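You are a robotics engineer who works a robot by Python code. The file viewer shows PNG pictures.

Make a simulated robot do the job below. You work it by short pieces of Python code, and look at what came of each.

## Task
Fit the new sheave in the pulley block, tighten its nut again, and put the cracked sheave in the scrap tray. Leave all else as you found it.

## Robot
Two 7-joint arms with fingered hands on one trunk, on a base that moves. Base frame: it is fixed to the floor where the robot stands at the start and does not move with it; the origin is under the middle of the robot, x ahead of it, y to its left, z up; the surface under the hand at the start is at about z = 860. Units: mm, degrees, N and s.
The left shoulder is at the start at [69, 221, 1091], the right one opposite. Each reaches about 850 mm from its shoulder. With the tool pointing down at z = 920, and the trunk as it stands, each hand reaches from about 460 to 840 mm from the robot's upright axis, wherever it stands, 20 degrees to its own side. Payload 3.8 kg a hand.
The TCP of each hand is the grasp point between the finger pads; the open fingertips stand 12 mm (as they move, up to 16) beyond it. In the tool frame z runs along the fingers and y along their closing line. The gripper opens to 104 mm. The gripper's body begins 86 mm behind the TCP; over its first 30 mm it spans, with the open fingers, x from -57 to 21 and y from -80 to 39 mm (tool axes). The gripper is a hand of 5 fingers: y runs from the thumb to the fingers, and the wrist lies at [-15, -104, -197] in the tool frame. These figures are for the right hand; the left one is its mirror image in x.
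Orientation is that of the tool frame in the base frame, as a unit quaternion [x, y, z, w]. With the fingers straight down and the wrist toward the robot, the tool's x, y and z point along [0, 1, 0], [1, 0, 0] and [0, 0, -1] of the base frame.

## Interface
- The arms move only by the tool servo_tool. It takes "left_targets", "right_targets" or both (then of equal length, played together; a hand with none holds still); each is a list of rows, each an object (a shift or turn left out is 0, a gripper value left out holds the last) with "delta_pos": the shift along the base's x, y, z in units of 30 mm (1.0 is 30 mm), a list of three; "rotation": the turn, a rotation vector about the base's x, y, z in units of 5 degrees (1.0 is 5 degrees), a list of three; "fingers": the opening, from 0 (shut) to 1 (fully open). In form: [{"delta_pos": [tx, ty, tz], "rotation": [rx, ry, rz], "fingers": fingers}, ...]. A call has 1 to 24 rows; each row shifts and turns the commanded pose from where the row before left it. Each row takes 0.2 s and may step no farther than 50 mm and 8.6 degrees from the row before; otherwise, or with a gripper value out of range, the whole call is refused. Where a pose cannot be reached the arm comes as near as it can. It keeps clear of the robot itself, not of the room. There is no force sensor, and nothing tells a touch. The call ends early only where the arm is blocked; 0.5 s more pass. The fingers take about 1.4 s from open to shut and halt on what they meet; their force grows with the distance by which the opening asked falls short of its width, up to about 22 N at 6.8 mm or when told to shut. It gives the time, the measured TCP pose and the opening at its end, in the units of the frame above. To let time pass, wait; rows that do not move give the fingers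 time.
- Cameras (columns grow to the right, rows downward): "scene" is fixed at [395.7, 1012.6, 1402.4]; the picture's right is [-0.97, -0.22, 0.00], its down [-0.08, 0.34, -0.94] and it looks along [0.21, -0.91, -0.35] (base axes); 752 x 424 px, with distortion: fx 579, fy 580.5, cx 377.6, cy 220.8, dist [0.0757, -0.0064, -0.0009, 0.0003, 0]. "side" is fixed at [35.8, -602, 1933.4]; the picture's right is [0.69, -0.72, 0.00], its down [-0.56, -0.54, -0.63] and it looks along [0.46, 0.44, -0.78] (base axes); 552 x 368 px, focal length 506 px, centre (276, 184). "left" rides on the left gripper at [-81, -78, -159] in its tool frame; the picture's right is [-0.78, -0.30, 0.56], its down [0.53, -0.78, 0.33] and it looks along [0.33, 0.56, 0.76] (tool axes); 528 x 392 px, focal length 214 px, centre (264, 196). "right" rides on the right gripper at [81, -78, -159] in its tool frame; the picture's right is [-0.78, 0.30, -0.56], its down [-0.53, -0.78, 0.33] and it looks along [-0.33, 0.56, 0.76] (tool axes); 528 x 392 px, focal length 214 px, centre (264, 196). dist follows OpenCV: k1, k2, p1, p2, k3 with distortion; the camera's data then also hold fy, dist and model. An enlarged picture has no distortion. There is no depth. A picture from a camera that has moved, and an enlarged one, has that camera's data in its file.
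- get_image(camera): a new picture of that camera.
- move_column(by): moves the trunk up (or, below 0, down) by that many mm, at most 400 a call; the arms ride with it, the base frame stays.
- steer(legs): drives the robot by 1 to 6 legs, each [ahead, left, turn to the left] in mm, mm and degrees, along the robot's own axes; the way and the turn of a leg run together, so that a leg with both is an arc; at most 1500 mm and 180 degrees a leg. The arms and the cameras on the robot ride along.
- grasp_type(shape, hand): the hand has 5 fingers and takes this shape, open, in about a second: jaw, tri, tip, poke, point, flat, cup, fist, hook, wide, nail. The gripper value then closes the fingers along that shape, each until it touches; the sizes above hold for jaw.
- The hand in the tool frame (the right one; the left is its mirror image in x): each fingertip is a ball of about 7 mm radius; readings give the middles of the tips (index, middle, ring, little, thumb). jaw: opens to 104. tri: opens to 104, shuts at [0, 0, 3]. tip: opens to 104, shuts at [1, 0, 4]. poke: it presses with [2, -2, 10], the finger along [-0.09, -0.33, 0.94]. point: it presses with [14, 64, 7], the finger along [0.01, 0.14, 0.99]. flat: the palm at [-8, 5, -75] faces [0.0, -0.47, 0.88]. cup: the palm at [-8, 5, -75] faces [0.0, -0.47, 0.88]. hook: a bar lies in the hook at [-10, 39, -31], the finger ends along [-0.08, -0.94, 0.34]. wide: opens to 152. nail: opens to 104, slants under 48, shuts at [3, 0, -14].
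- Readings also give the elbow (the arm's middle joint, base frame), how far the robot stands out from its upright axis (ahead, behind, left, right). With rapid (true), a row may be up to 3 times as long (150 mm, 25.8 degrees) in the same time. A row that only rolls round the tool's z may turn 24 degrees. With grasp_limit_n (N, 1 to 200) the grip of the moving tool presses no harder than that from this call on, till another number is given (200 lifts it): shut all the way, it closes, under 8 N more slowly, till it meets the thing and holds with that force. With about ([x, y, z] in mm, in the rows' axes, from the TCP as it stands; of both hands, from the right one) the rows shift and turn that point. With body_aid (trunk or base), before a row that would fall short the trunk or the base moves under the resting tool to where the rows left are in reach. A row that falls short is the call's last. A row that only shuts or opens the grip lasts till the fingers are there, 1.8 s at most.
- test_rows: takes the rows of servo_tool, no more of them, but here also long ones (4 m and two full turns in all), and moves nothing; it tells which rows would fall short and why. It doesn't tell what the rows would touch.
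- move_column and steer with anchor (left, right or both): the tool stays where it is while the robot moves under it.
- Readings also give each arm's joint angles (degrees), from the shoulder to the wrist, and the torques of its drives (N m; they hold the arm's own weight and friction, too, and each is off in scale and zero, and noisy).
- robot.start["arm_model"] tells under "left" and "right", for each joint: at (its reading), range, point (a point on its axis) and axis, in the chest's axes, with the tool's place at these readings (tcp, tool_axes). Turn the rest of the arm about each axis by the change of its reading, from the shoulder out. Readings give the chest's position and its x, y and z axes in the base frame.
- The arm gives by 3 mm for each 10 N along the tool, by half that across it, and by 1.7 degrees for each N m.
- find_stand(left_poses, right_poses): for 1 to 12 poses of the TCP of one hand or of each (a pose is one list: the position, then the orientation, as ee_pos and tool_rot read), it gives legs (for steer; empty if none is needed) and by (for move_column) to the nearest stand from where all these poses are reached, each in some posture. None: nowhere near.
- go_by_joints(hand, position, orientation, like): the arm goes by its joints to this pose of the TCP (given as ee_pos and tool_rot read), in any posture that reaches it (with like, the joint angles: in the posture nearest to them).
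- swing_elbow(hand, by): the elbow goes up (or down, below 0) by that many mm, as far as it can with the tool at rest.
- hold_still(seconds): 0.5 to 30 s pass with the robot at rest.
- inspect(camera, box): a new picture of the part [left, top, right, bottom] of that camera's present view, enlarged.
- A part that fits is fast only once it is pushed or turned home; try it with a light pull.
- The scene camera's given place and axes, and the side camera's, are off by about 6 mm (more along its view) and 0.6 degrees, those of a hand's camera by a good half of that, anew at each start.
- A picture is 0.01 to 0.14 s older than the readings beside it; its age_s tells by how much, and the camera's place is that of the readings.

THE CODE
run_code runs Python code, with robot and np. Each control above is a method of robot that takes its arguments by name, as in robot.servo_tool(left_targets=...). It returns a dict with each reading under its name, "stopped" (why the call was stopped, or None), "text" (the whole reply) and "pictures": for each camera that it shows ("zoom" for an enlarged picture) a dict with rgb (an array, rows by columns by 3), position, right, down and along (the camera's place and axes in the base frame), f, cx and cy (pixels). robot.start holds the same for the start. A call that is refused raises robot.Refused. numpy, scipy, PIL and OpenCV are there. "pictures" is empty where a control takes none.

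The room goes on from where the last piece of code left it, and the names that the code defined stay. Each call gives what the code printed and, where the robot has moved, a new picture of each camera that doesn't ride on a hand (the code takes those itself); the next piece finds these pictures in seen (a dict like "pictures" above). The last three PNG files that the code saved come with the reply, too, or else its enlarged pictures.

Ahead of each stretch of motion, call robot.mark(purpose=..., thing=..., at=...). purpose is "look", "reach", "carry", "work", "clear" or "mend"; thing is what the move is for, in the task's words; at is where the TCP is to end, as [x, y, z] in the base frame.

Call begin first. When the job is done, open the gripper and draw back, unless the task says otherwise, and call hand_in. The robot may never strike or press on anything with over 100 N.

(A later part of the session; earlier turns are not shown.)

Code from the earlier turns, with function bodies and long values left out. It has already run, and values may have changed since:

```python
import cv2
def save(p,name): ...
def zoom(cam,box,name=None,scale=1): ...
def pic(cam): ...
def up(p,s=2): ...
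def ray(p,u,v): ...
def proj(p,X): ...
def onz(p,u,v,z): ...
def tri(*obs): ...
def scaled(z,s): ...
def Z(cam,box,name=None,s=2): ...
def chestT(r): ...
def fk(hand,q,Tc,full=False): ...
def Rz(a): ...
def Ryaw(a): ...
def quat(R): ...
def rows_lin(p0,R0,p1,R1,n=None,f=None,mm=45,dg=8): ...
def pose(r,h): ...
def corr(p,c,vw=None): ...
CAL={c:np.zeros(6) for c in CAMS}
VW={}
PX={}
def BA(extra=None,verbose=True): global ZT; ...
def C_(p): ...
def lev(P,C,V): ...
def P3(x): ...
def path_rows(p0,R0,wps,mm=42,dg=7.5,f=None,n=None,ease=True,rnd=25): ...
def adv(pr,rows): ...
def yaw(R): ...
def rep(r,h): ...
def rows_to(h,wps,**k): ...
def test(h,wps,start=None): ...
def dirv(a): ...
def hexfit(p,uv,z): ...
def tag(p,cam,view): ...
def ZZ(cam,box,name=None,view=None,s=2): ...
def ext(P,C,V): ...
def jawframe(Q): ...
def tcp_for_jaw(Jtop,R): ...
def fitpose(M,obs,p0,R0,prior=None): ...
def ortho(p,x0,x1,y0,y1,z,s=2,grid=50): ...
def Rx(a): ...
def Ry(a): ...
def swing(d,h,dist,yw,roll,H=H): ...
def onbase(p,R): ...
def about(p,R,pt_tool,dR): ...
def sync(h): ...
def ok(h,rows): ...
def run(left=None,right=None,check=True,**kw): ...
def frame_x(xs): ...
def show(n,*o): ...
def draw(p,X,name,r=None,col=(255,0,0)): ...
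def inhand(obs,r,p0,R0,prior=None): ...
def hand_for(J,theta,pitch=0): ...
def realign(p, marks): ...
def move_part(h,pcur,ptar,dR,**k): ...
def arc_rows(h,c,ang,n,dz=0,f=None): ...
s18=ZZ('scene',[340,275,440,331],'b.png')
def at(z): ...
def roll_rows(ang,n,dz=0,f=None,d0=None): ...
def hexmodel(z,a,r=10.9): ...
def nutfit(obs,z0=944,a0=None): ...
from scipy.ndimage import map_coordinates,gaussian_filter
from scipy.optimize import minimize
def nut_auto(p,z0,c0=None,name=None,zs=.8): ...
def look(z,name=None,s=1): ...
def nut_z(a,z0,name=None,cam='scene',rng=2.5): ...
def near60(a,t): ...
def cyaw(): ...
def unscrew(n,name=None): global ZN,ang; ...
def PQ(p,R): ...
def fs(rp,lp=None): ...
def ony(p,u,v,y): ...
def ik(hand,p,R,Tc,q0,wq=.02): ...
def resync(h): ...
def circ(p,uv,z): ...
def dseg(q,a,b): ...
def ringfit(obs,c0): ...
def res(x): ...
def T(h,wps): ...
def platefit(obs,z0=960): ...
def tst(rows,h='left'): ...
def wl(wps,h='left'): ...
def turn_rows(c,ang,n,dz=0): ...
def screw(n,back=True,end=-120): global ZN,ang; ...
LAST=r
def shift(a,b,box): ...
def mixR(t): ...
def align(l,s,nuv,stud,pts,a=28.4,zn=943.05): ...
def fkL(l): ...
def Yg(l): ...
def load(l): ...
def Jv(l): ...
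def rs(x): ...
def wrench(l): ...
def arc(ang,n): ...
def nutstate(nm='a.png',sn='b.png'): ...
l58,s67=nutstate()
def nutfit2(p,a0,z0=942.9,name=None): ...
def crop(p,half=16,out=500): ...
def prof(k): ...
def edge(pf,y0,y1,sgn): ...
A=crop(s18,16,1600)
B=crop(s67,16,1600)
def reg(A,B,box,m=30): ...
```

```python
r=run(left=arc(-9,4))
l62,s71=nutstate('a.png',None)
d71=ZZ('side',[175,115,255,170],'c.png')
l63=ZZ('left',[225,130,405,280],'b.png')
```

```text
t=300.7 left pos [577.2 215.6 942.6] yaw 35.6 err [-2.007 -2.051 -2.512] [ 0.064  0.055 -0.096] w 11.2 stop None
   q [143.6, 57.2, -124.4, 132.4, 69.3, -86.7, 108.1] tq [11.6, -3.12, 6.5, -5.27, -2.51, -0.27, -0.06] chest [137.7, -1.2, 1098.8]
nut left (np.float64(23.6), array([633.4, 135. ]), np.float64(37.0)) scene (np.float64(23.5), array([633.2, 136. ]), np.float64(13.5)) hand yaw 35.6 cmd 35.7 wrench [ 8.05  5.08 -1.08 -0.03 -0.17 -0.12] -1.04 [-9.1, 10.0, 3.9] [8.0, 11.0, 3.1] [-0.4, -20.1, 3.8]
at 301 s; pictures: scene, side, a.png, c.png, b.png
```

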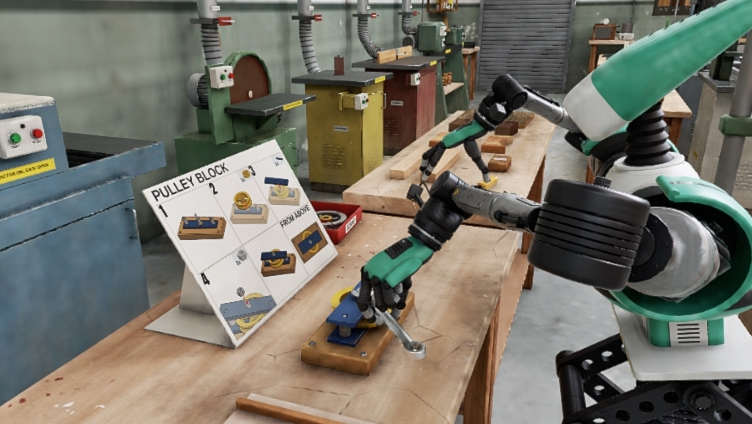

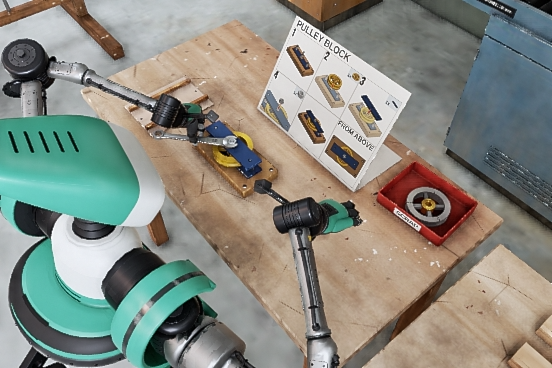

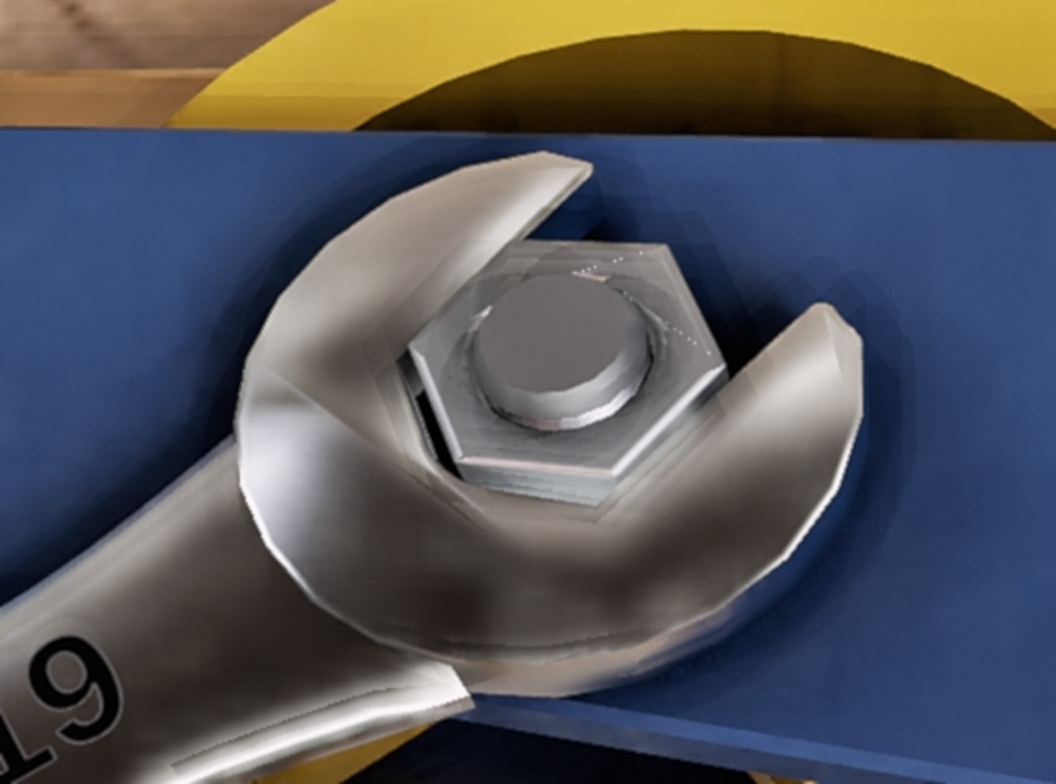

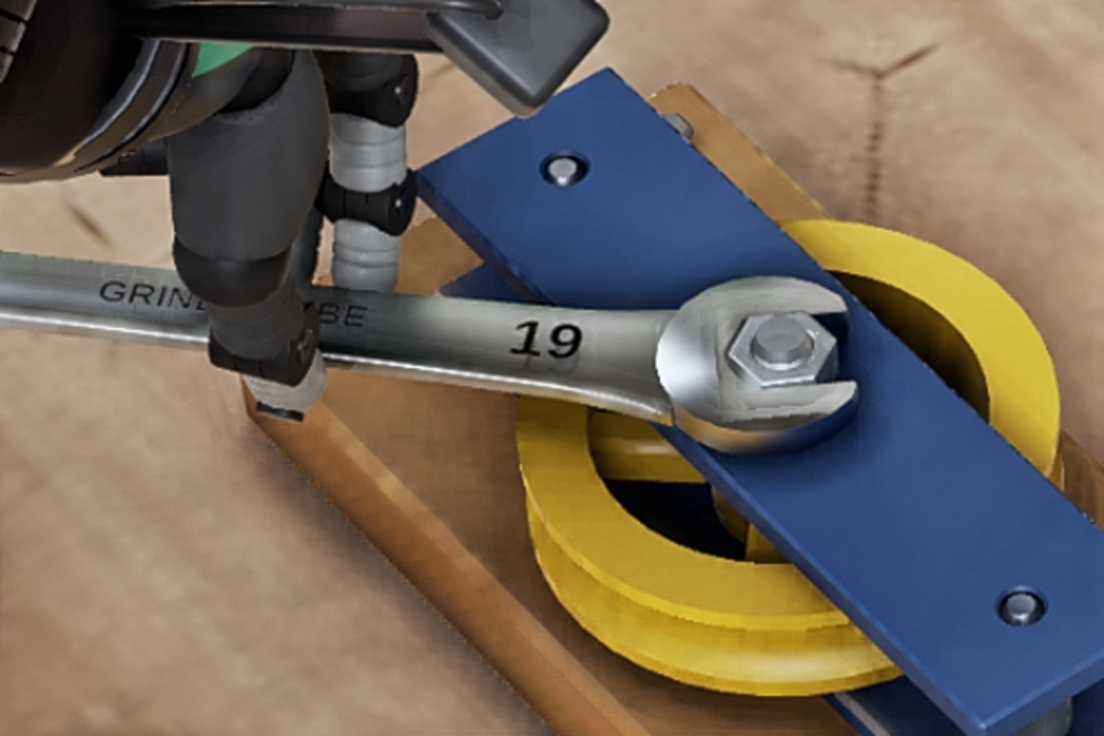

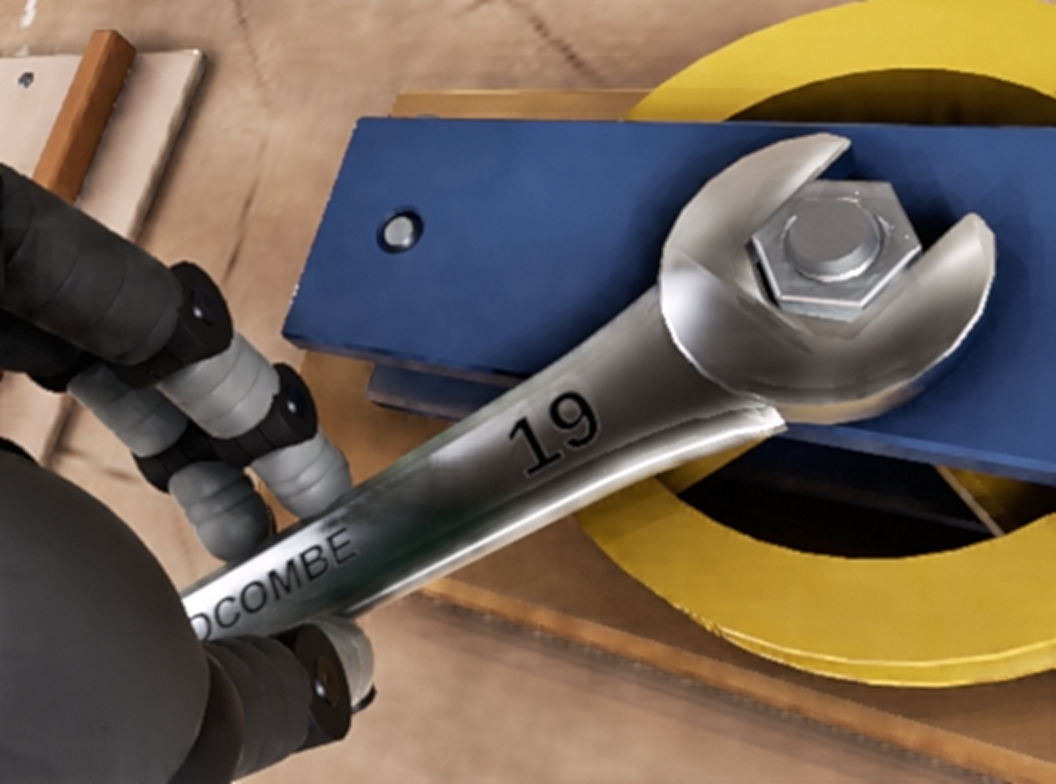

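```python
r=run(left=arc(-10,4))
l64,s72=nutstate('a.png',None)
d72=ZZ('side',[175,110,255,165],'c.png')
l65=ZZ('left',[225,130,405,280],'b.png')
```

```text
t=302.0 left pos [590.  224.3 943.6] yaw 25.6 err [-4.242 -1.501 -1.512] [ 0.266  0.401 -0.106] w 11.8 stop None
   q [143.4, 62.4, -124.9, 131.4, 66.6, -80.0, 94.8] tq [11.79, -3.3, 7.11, -7.09, -3.12, -0.14, -0.09] chest [139.1, -1.5, 1100.1]
nut left (np.float64(15.9), array([632.6, 135. ]), np.float64(35.5)) scene (np.float64(51.7), array([631.9, 134.2]), np.float64(9.1)) hand yaw 25.6 cmd 25.7 wrench [12.3   6.94 -1.33 -0.06  0.01 -0.09] -1.48 [-7.8, 9.1, 3.9] [9.0, 9.6, 2.6] [1.0, -21.7, 3.9]
at 302 s; pictures: scene, side, a.png, c.png, b.png
```

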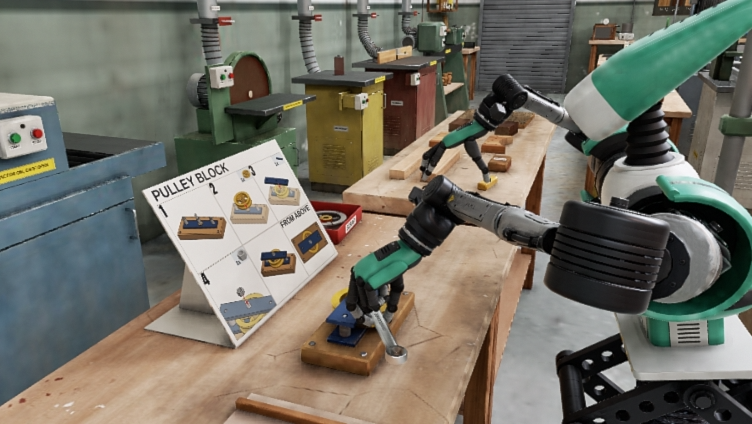

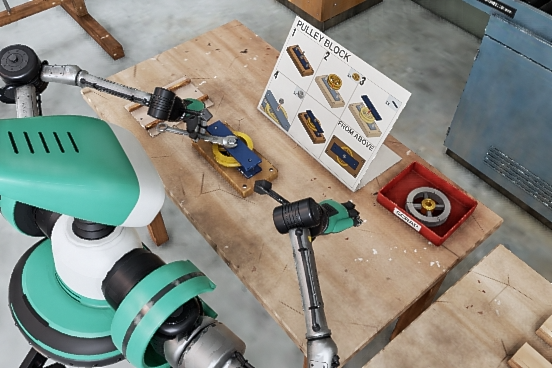

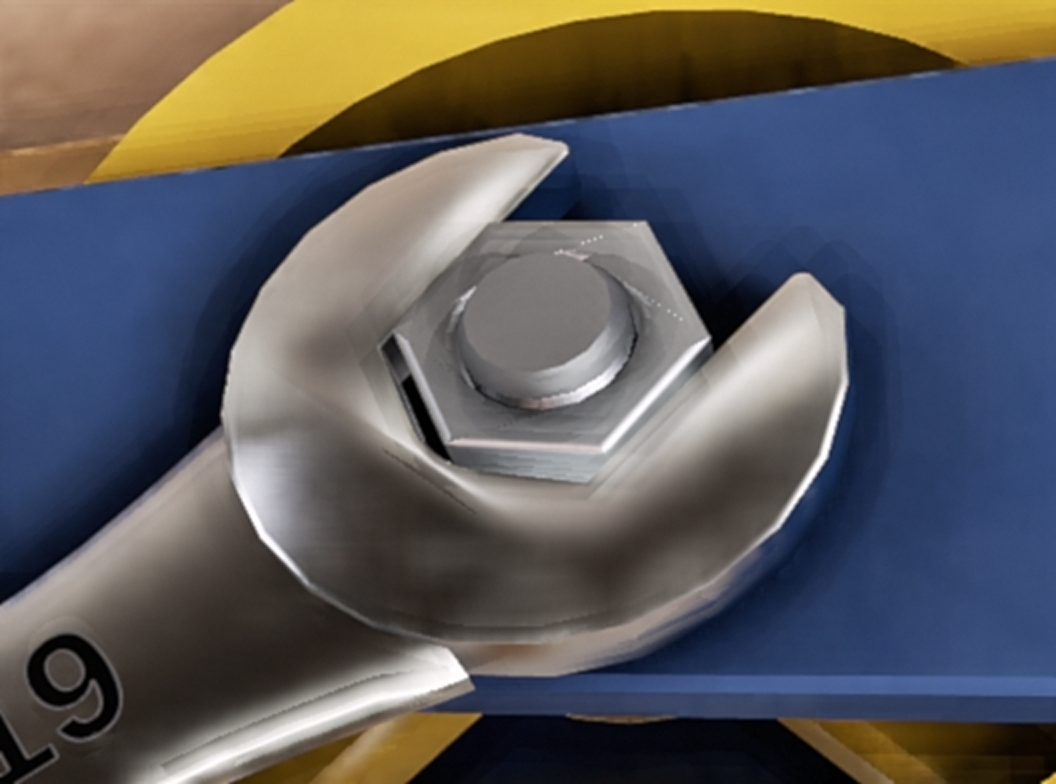

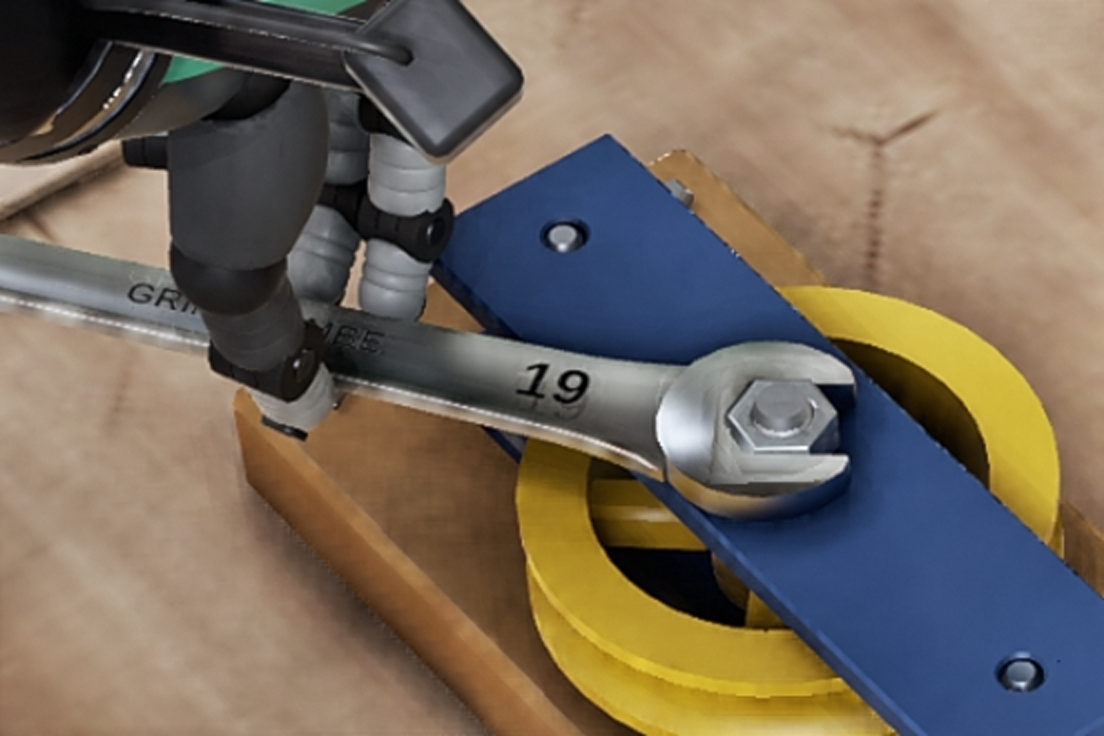

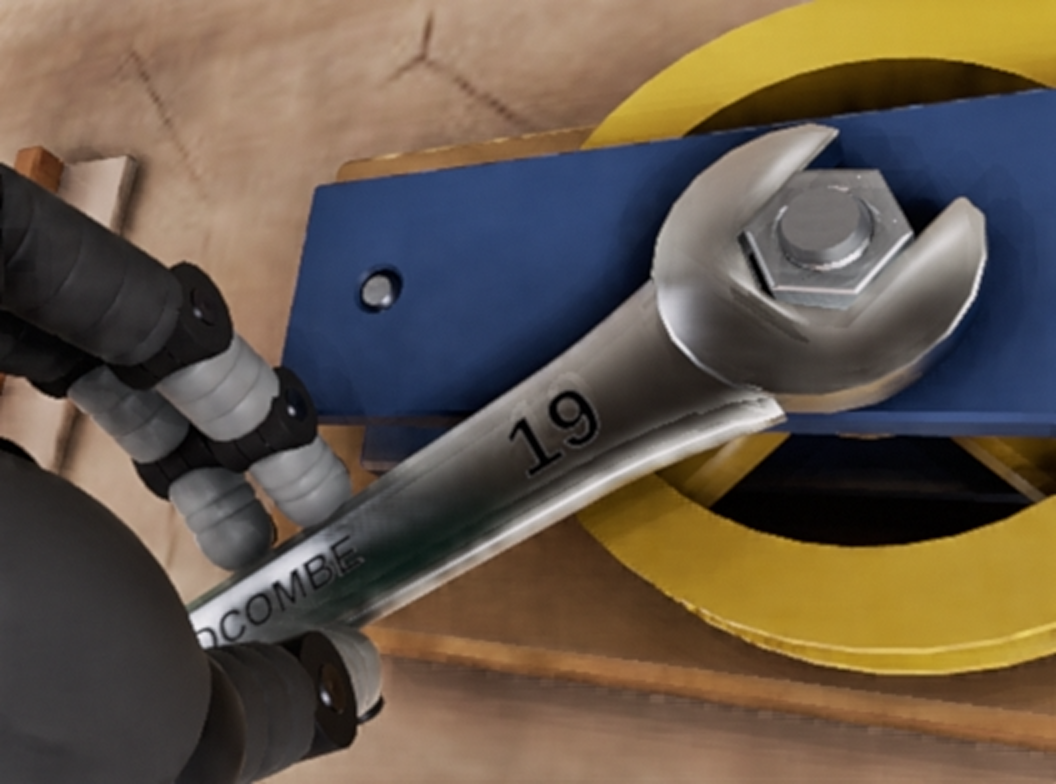

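```python
r=run(left=arc(-3,3))
l66,s73=nutstate('a.png',None)
d73=ZZ('side',[175,110,255,165],'c.png')
l67=ZZ('left',[225,130,405,280],'b.png')
for k in('d70','d71','d72','d73'):print(k,nut_auto(C_(globals()[k]),942.8))
```

```text
t=303.2 left pos [594.2 225.4 942.8] yaw 22.6 err [-4.806 -2.322 -2.312] [ 0.147  0.084 -0.095] w 10.9 stop None
   q [143.2, 63.8, -125.0, 130.9, 66.0, -77.8, 91.1] tq [11.16, -3.76, 7.05, -6.33, -2.87, 0.01, -0.09] chest [139.3, -1.3, 1100.1]
nut left (np.float64(13.4), array([633. , 135.1]), np.float64(35.7)) scene (np.float64(6.7), array([633.5, 135.7]), np.float64(11.1)) hand yaw 22.6 cmd 22.7 wrench [11.16  5.7  -2.34  0.03 -0.08 -0.02] -1.24 [-8.4, 9.0, 3.8] [9.2, 8.1, 2.2] [0.9, -23.6, 4.1]
d70 (np.float64(31.3), array([632.9, 135.6]), np.float64(28.3))
d71 (np.float64(23.1), array([632.9, 135.6]), np.float64(28.3))
d72 (np.float64(15.2), array([632.9, 135.5]), np.float64(28.3))
d73 (np.float64(12.4), array([632.9, 135.5]), np.float64(29.0))
at 303 s; pictures: scene, side, a.png, c.png, b.png
```

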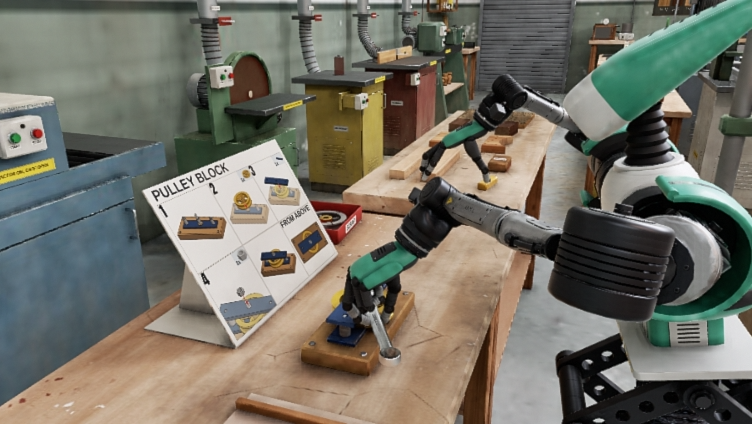

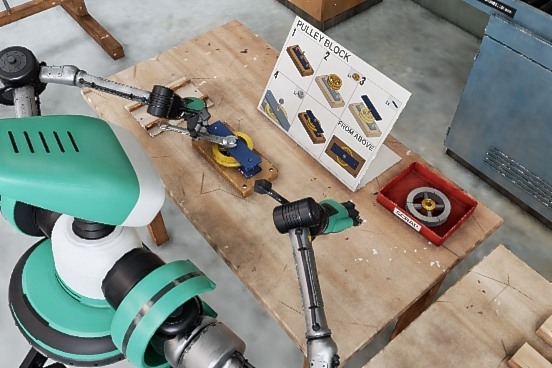

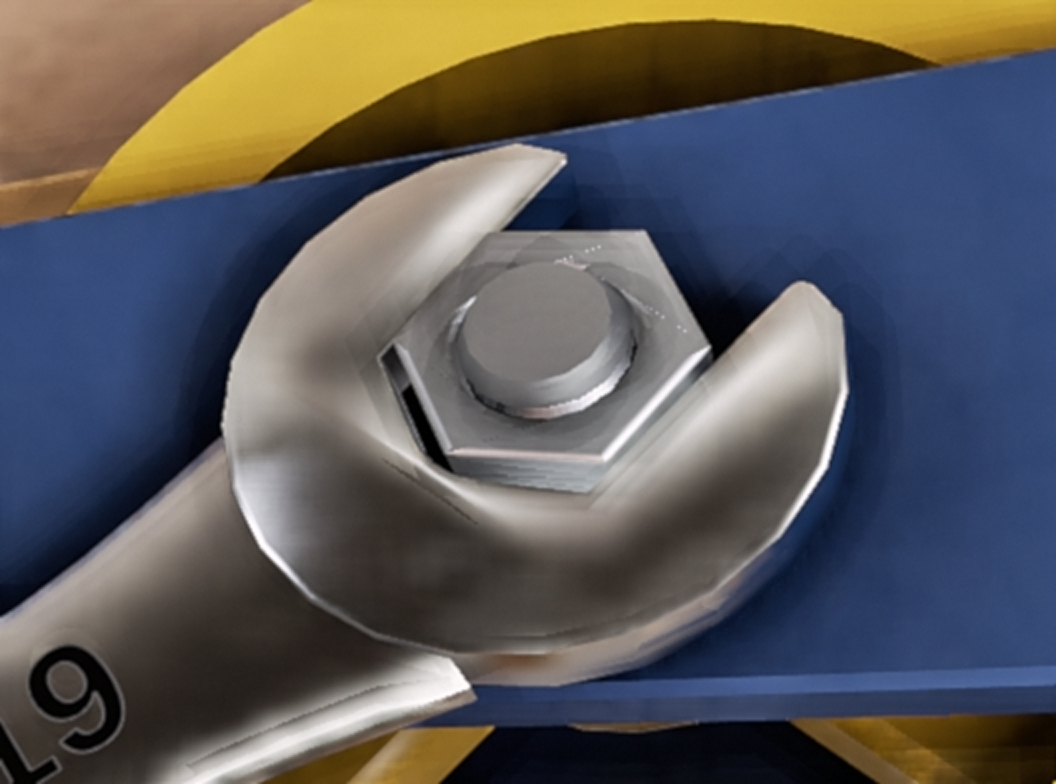

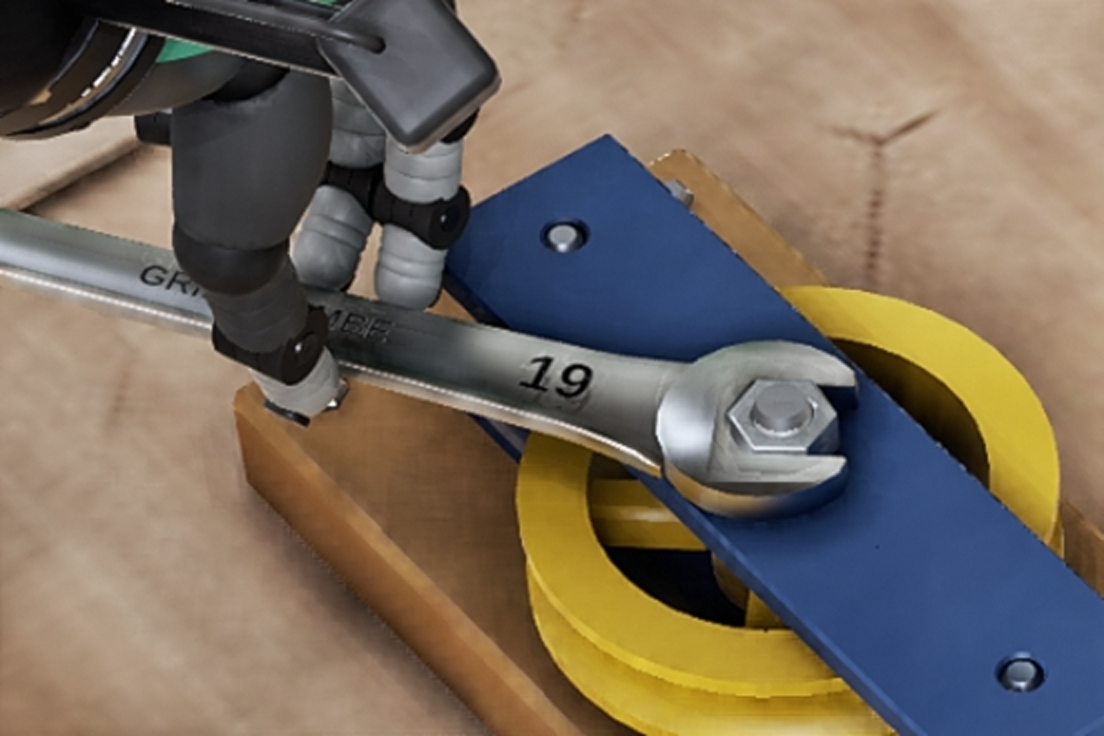

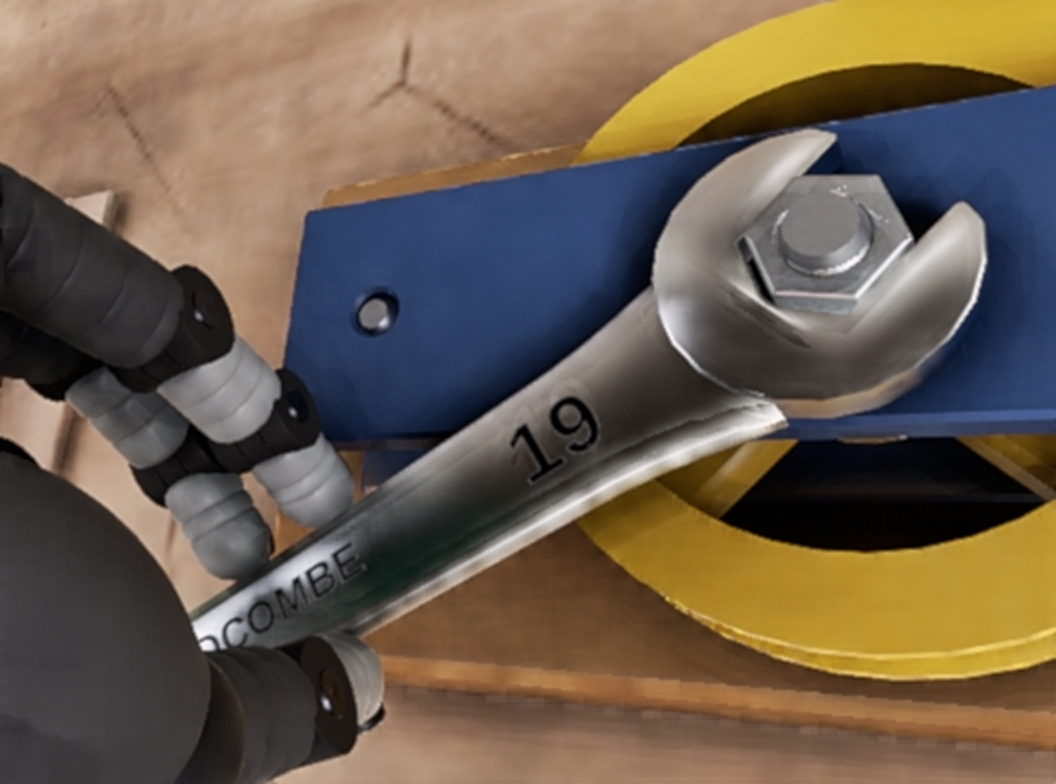

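```python
def edgez(p,a):
    p=corr(p,CAL['scene'],VW.get('scene'));im=p['rgb'].astype(float).mean(2);out=[]
    zs=np.arange(941.6,944.2,.02)
    # stud reference: front edge of its top face
    for k in range(6):
        nd=a+30+60*k;off=(nd-105+180)%360-180
        if abs(off)>52:continue
        pf=0
        for t in np.linspace(-3,3,13):
            X=np.array([np.r_[PX['stud'][:2],z]+9.5*dirv(nd)+t*dirv(nd+90) for z in zs]);q=proj(p,X)-.5
            pf=pf+map_coordinates(im,q.T[::-1],order=3)
        g=np.gradient(gaussian_filter(pf/13,3));g[:25]=0;i=g.argmax();w=np.clip(g-.6*g[i],0,None);w[np.abs(np.arange(len(g))-i)>20]=0
        out.append((round(off),round(float((w*zs).sum()/w.sum()),2)))
    return out
for k,a in[('zSn',53.3),('s16',53.3),('s17',53.3),('s18',59.9),('s19',43),('s22',43),('s64',28.4),('s65',28.4),('s66',28.4),('s67',58.8),('s68',49.2),('s69',40.4),('s70',31.4)]:
    print(k,a,edgez(globals()[k],a))
lf=C_(l67);sd=C_(d73)
obs=[(lf,'jIF',737,243),(lf,'jTF',838,133),(lf,'jTN',964,202),(lf,'nine',575,421),(lf,'C',232,626),(lf,'O',262,607),(sd,'jTF',857,386),(sd,'jTN',841,457),(sd,'nine',578,378),(sd,'G',152,275)]
for n,a,b in[('nine',(575,421),(578,378)),('E',(350,558),(381,326)),('B',(323,573),(354,324)),('jTF',(838,133),(857,386)),('jTN',(964,202),(841,457)),('index',(316,490),(408,277)),('mid',(232,543),(324,263)),('thumb',(343,676),(305,386))]:
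    print(n,tri((lf,*a),(sd,*b)))
```

```text
zSn 53.3 [(-22, 942.6), (38, 942.56)]
s16 53.3 [(-22, 942.57), (38, 942.56)]
s17 53.3 [(-22, 942.63), (38, 942.65)]
s18 59.9 [(-15, 942.59), (45, 942.62)]
s19 43 [(-32, 943.2), (28, 942.77)]
s22 43 [(-32, 943.23), (28, 942.62)]
s64 28.4 [(-47, 943.09), (13, 942.49)]
s65 28.4 [(-47, 943.1), (13, 942.57)]
s66 28.4 [(-47, 943.17), (13, 942.59)]
s67 58.8 [(-16, 942.51), (44, 942.49)]
s68 49.2 [(-26, 942.54), (34, 942.56)]
s69 40.4 [(-35, 942.95), (25, 942.48)]
s70 31.4 [(-44, 942.93), (16, 942.48)]
nine (array([611.278, 172.616, 943.002]), [0.1, 0.1])
E (array([593.134, 210.819, 944.285]), [0.5, 0.5])
B (array([592.224, 218.597, 939.896]), [0.7, 0.7])
jTF (array([649.265, 130.914, 942.338]), [0.1, 0.1])
jTN (array([632.76 , 117.947, 943.834]), [0.2, 0.2])
index (array([604.927, 216.23 , 946.004]), [0.2, 0.2])
mid (array([600.062, 238.213, 938.238]), [0.1, 0.1])
thumb (array([576.386, 216.874, 935.036]), [0.3, 0.3])
at 303 s; pictures: none, as the robot has not moved
```

```python
s74=ZZ('scene',[335,285,415,370],'a.png')
s75=ZZ('scene',[350,300,395,335],'b.png')
```

```text
at 303 s; pictures: a.png, b.png
```

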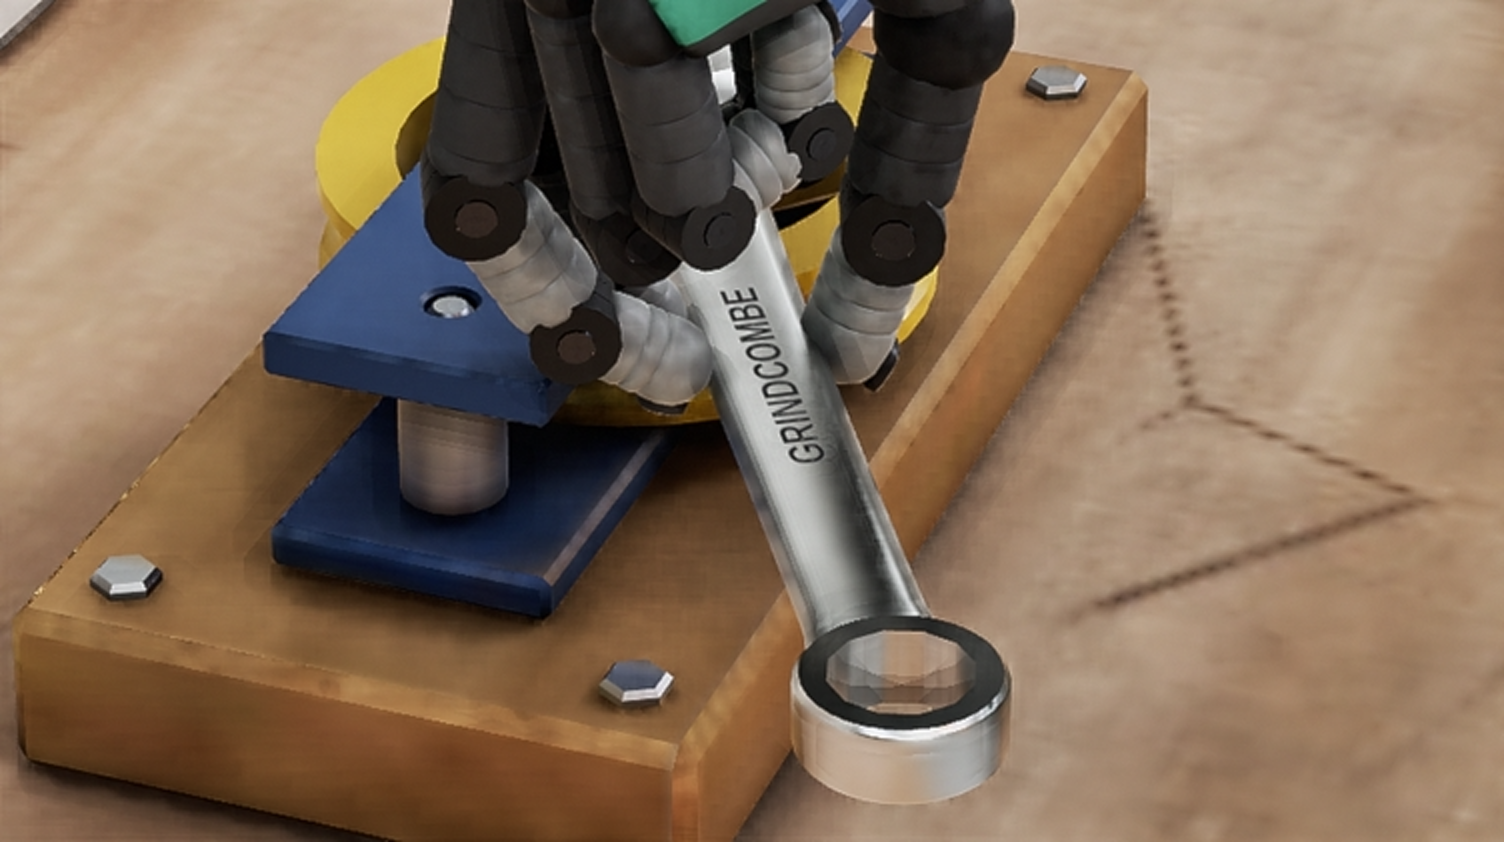

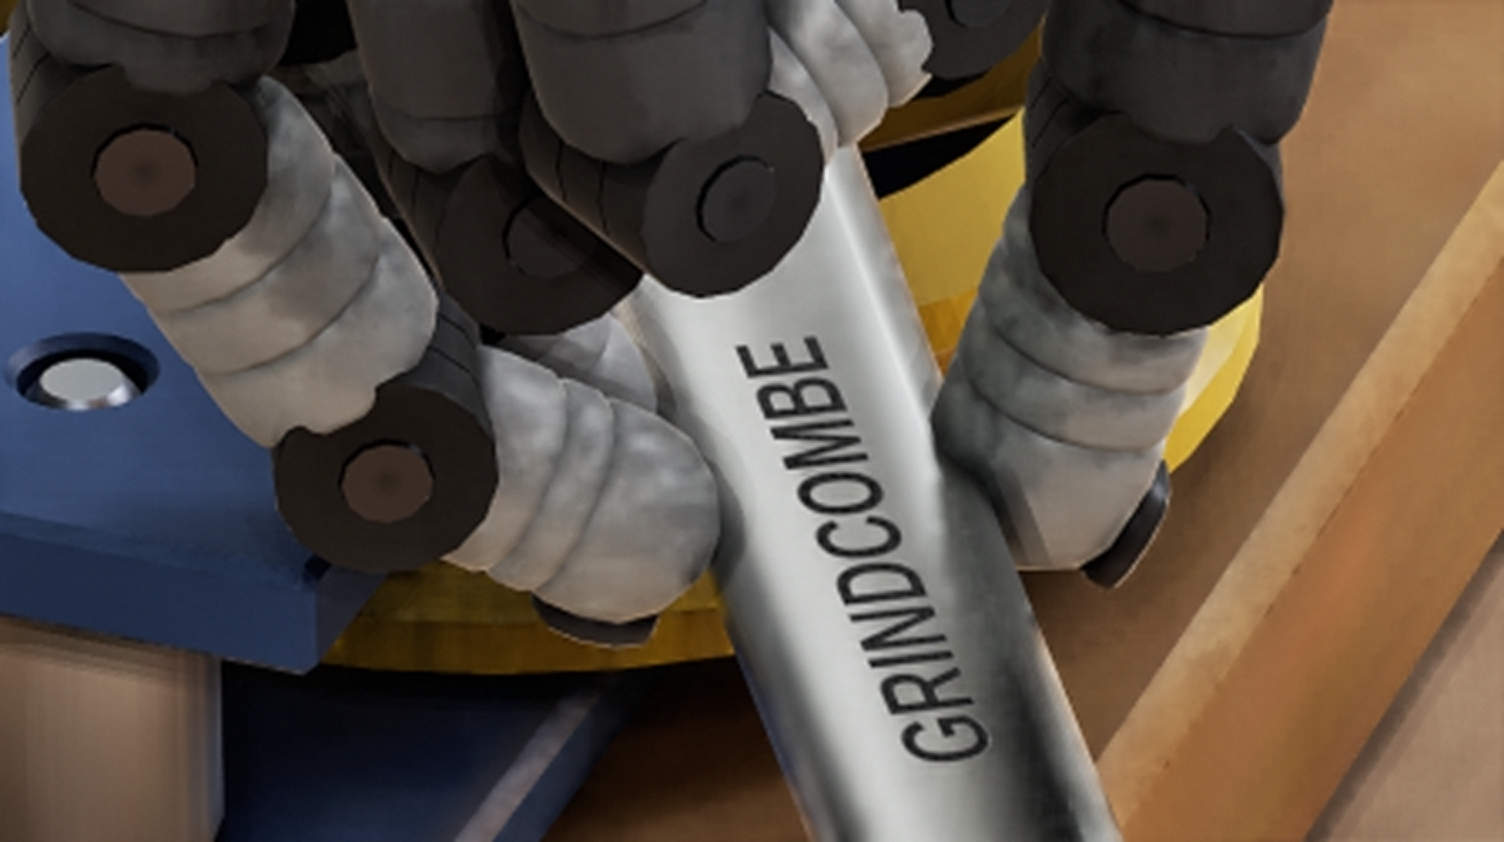

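```python
sc=C_(s75);sc2=C_(s74)
obs=[(lf,'jIF',737,243),(lf,'jTF',838,133),(lf,'jTN',964,202),(lf,'nine',575,421),(lf,'C',232,626),(lf,'O',262,607),(sd,'jTF',857,386),(sd,'jTN',841,457),(sd,'nine',578,378),(sd,'G',152,275),
     (sc,'G',945,735),(sc,'C',857,538),(sc,'O',839,490),(sc2,'ringT',900,671)]
ps,Rs,pT3,RT3=inhand(obs,LAST,at(942),Rz(117))
for n,a,b,c in[('mid',(232,543),(324,263),(630,515)),('thumb',(343,676),(305,386),(1055,470))]:
    X,e=tri((lf,*a),(sd,*b),(sc,*c));print(n,X,e,(X-ps)@Rs)
pm,Rm=pose(LAST,'left');print((pm+P3(LAST['left_fingertips'])@Rm.T-ps)@Rs)
```

```text
world [631.869 136.357 941.357] dir/pitch/roll [115.758  -0.106  -0.168] res [-2.  1. -3.  3. -0.  1. -4. -2. -0.  8.  1.  8.  0.  0.  7.  4.  1.  1.  7.  1. -7. -3.  1. -0. -0. -3.  4.  7.]
tool [-96.604   0.492   4.139] [-3.142  1.788  1.49 ] handle at x=0 [ 0.037 -6.106  4.585]
mid [598.668 235.889 941.207] [0.5, 0.3, 0.2] [104.07  -13.351  -0.381]
thumb [575.394 215.715 936.573] [0.9, 0.2, 0.9] [96.006 16.391 -4.913]
[[ 87.573 -13.388  -2.047]
 [105.237 -13.427  -0.997]
 [123.437  -0.775  64.961]
 [136.607   0.468  70.823]
 [ 98.631  18.626  -3.526]]
at 303 s; pictures: none, as the robot has not moved
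```

```python
r=run(left=arc(6,4))
l68,_=nutstate(None,None)
d74=ZZ('side',[175,110,255,165],'c.png')
l69=ZZ('left',[225,130,405,280],'a.png')
s76=ZZ('scene',[350,300,395,335],'b.png')
s77=ZZ('scene',[335,285,415,370],None)
print(nut_auto(C_(d74),942.8))
```

```text
t=304.5 left pos [590.9 224.  943. ] yaw 28.4 err [ 1.315  0.367 -2.112] [ 0.16  -0.085 -0.275] w 11.6 stop None
   q [142.8, 61.5, -124.1, 131.7, 66.3, -82.2, 98.5] tq [10.24, -4.18, 6.61, -2.95, -1.15, -0.45, -0.1] chest [140.2, -1.6, 1098.9]
nut left (np.float64(13.7), array([633.5, 134.6]), np.float64(36.7)) scene (np.float64(43.1), array([633.6, 136.6]), np.float64(9.3)) hand yaw 28.4 cmd 28.7 wrench [ 0.81  2.82 -0.68  0.13 -0.14  0.19] -0.0 [-9.1, 11.0, 3.7] [9.2, 10.2, 2.2] [1.4, -19.3, 4.4]
(np.float64(13.7), array([632.9, 135.5]), np.float64(29.0))
at 305 s; pictures: scene, side, c.png, a.png, b.png
```

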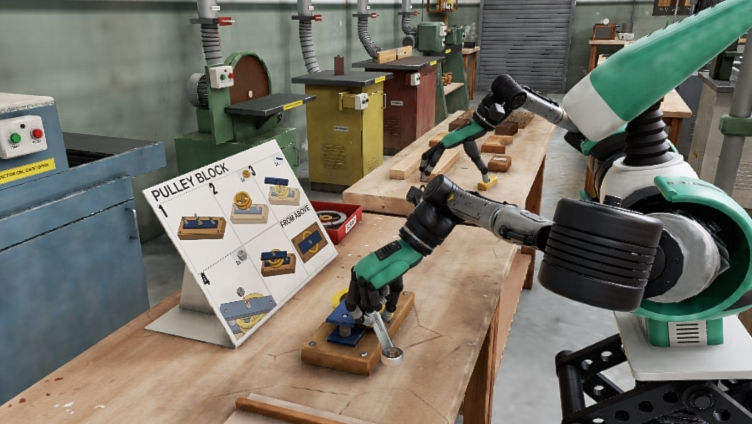

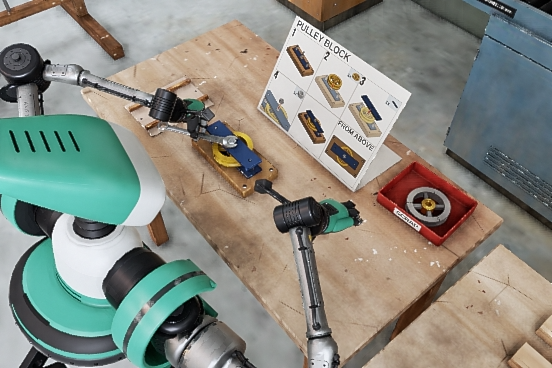

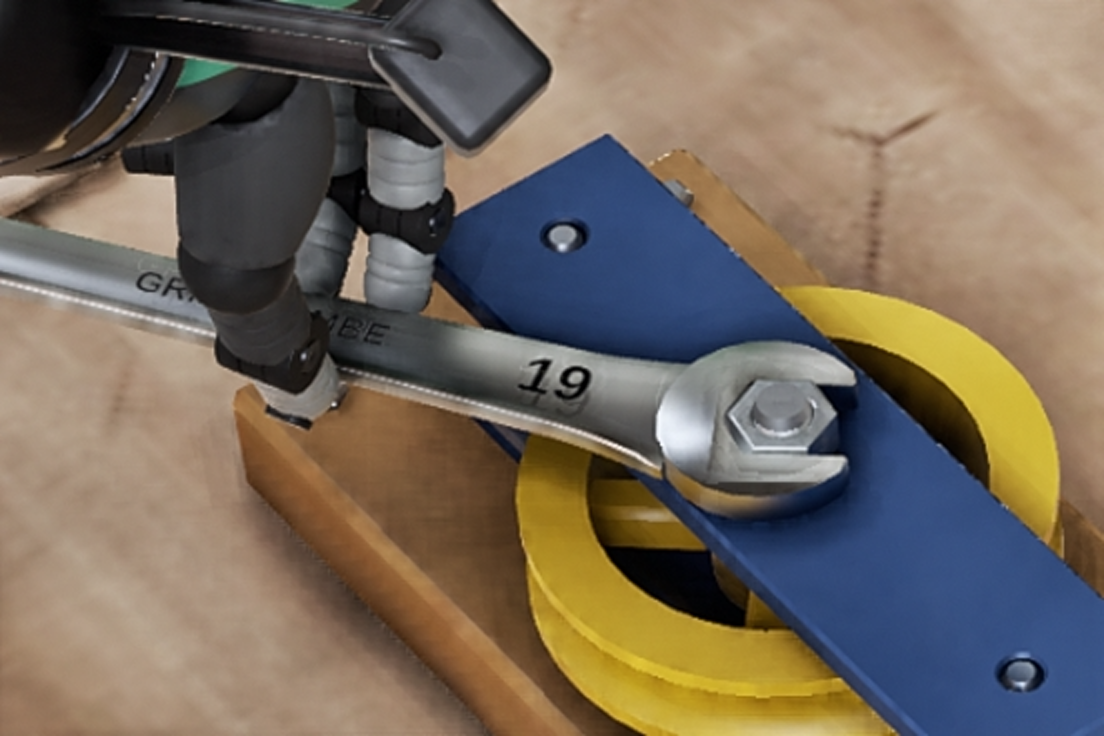

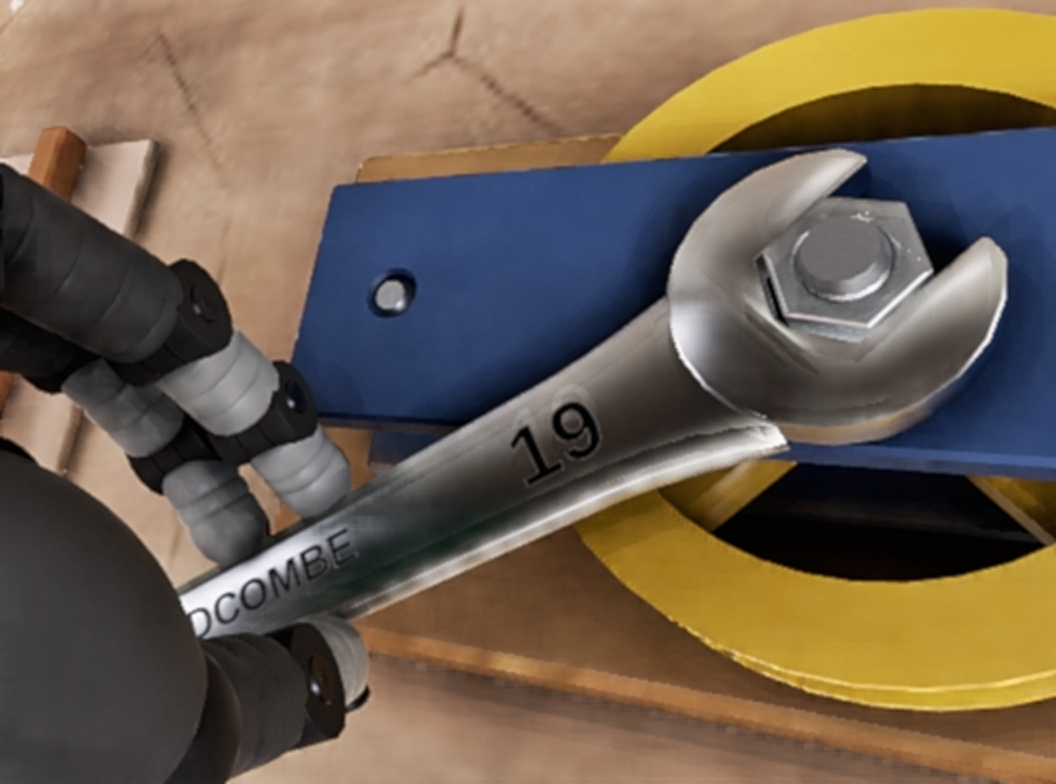

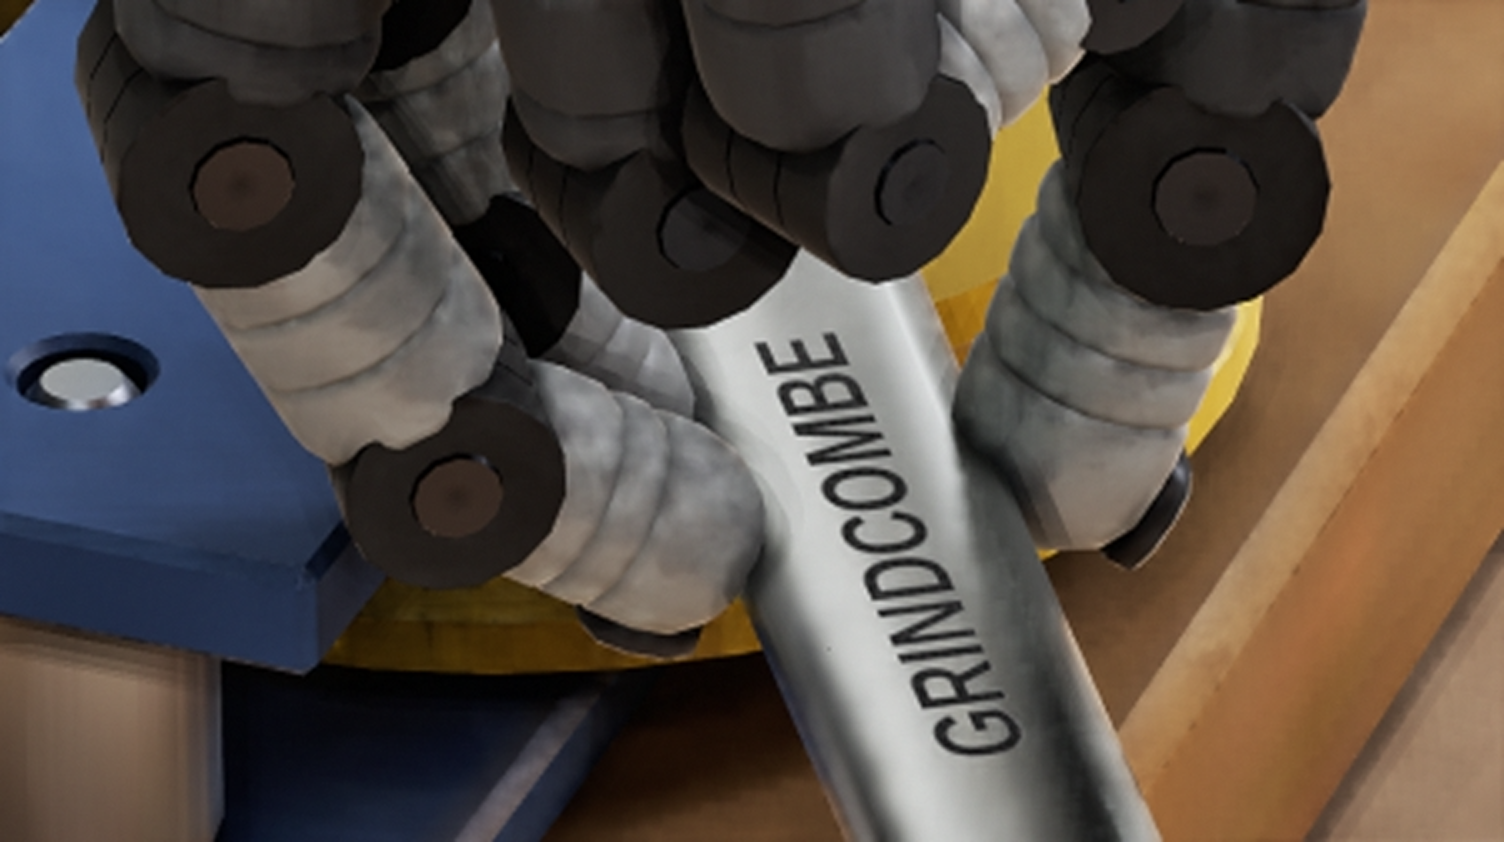

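```python
lf=C_(l69);sd=C_(d74);sc=C_(s76);sc2=C_(s77)
save(s77['rgb'],'a.png')
obs=[(lf,'jIF',755,260),(lf,'jTF',866,158),(lf,'jTN',987,237),(lf,'nine',580,427),(lf,'C',229,609),(lf,'O',259,591),(sd,'jTF',857,387),(sd,'jTN',841,457),(sd,'nine',577,381),(sd,'G',149,282),
     (sc,'G',977,730),(sc,'C',884,533),(sc,'O',864,486)]
ps,Rs,pT3,RT3=inhand(obs,LAST,at(942),Rz(117))
for n,a,b,c in[('mid',(230,527),(312,270),(672,530)),('thumb',(328,660),(303,386),(1078,450)),('index',(312,479),(398,283),(615,400))]:
    X,e=tri((lf,*a),(sd,*b),(sc,*c));print(n,X,e,(X-ps)@Rs)
pm,Rm=pose(LAST,'left');print((pm+P3(LAST['left_fingertips'])@Rm.T-ps)@Rs)
```

```text
world [632.134 135.869 941.761] dir/pitch/roll [116.807   0.317   1.645] res [-1.  2. -0.  1.  3.  1. -7. -1. -6.  3. -5.  5.  2. -1. 10.  1.  3.  1.  8.  4. -3.  1.  2.  2.  1. -3.]
tool [-97.062  -5.742   3.854] [1.616 1.285 3.612] handle at x=0 [ 0.117 -4.418  5.093]
mid [596.033 235.829 940.458] [1.0, 0.8, 0.4] [105.504 -12.874  -0.351]
thumb [574.318 214.306 937.569] [1.2, 0.8, 1.1] [96.103 16.118 -4.126]
index [604.582 219.747 940.656] [0.9, 1.0, 1.1] [ 87.294 -13.248  -0.243]
[[ 88.38  -14.341  -0.926]
 [106.679 -12.959   0.079]
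 [123.275   5.53   65.488]
 [136.257   8.067  71.35 ]
 [ 98.003  16.125  -3.767]]
at 305 s; pictures: a.png
```

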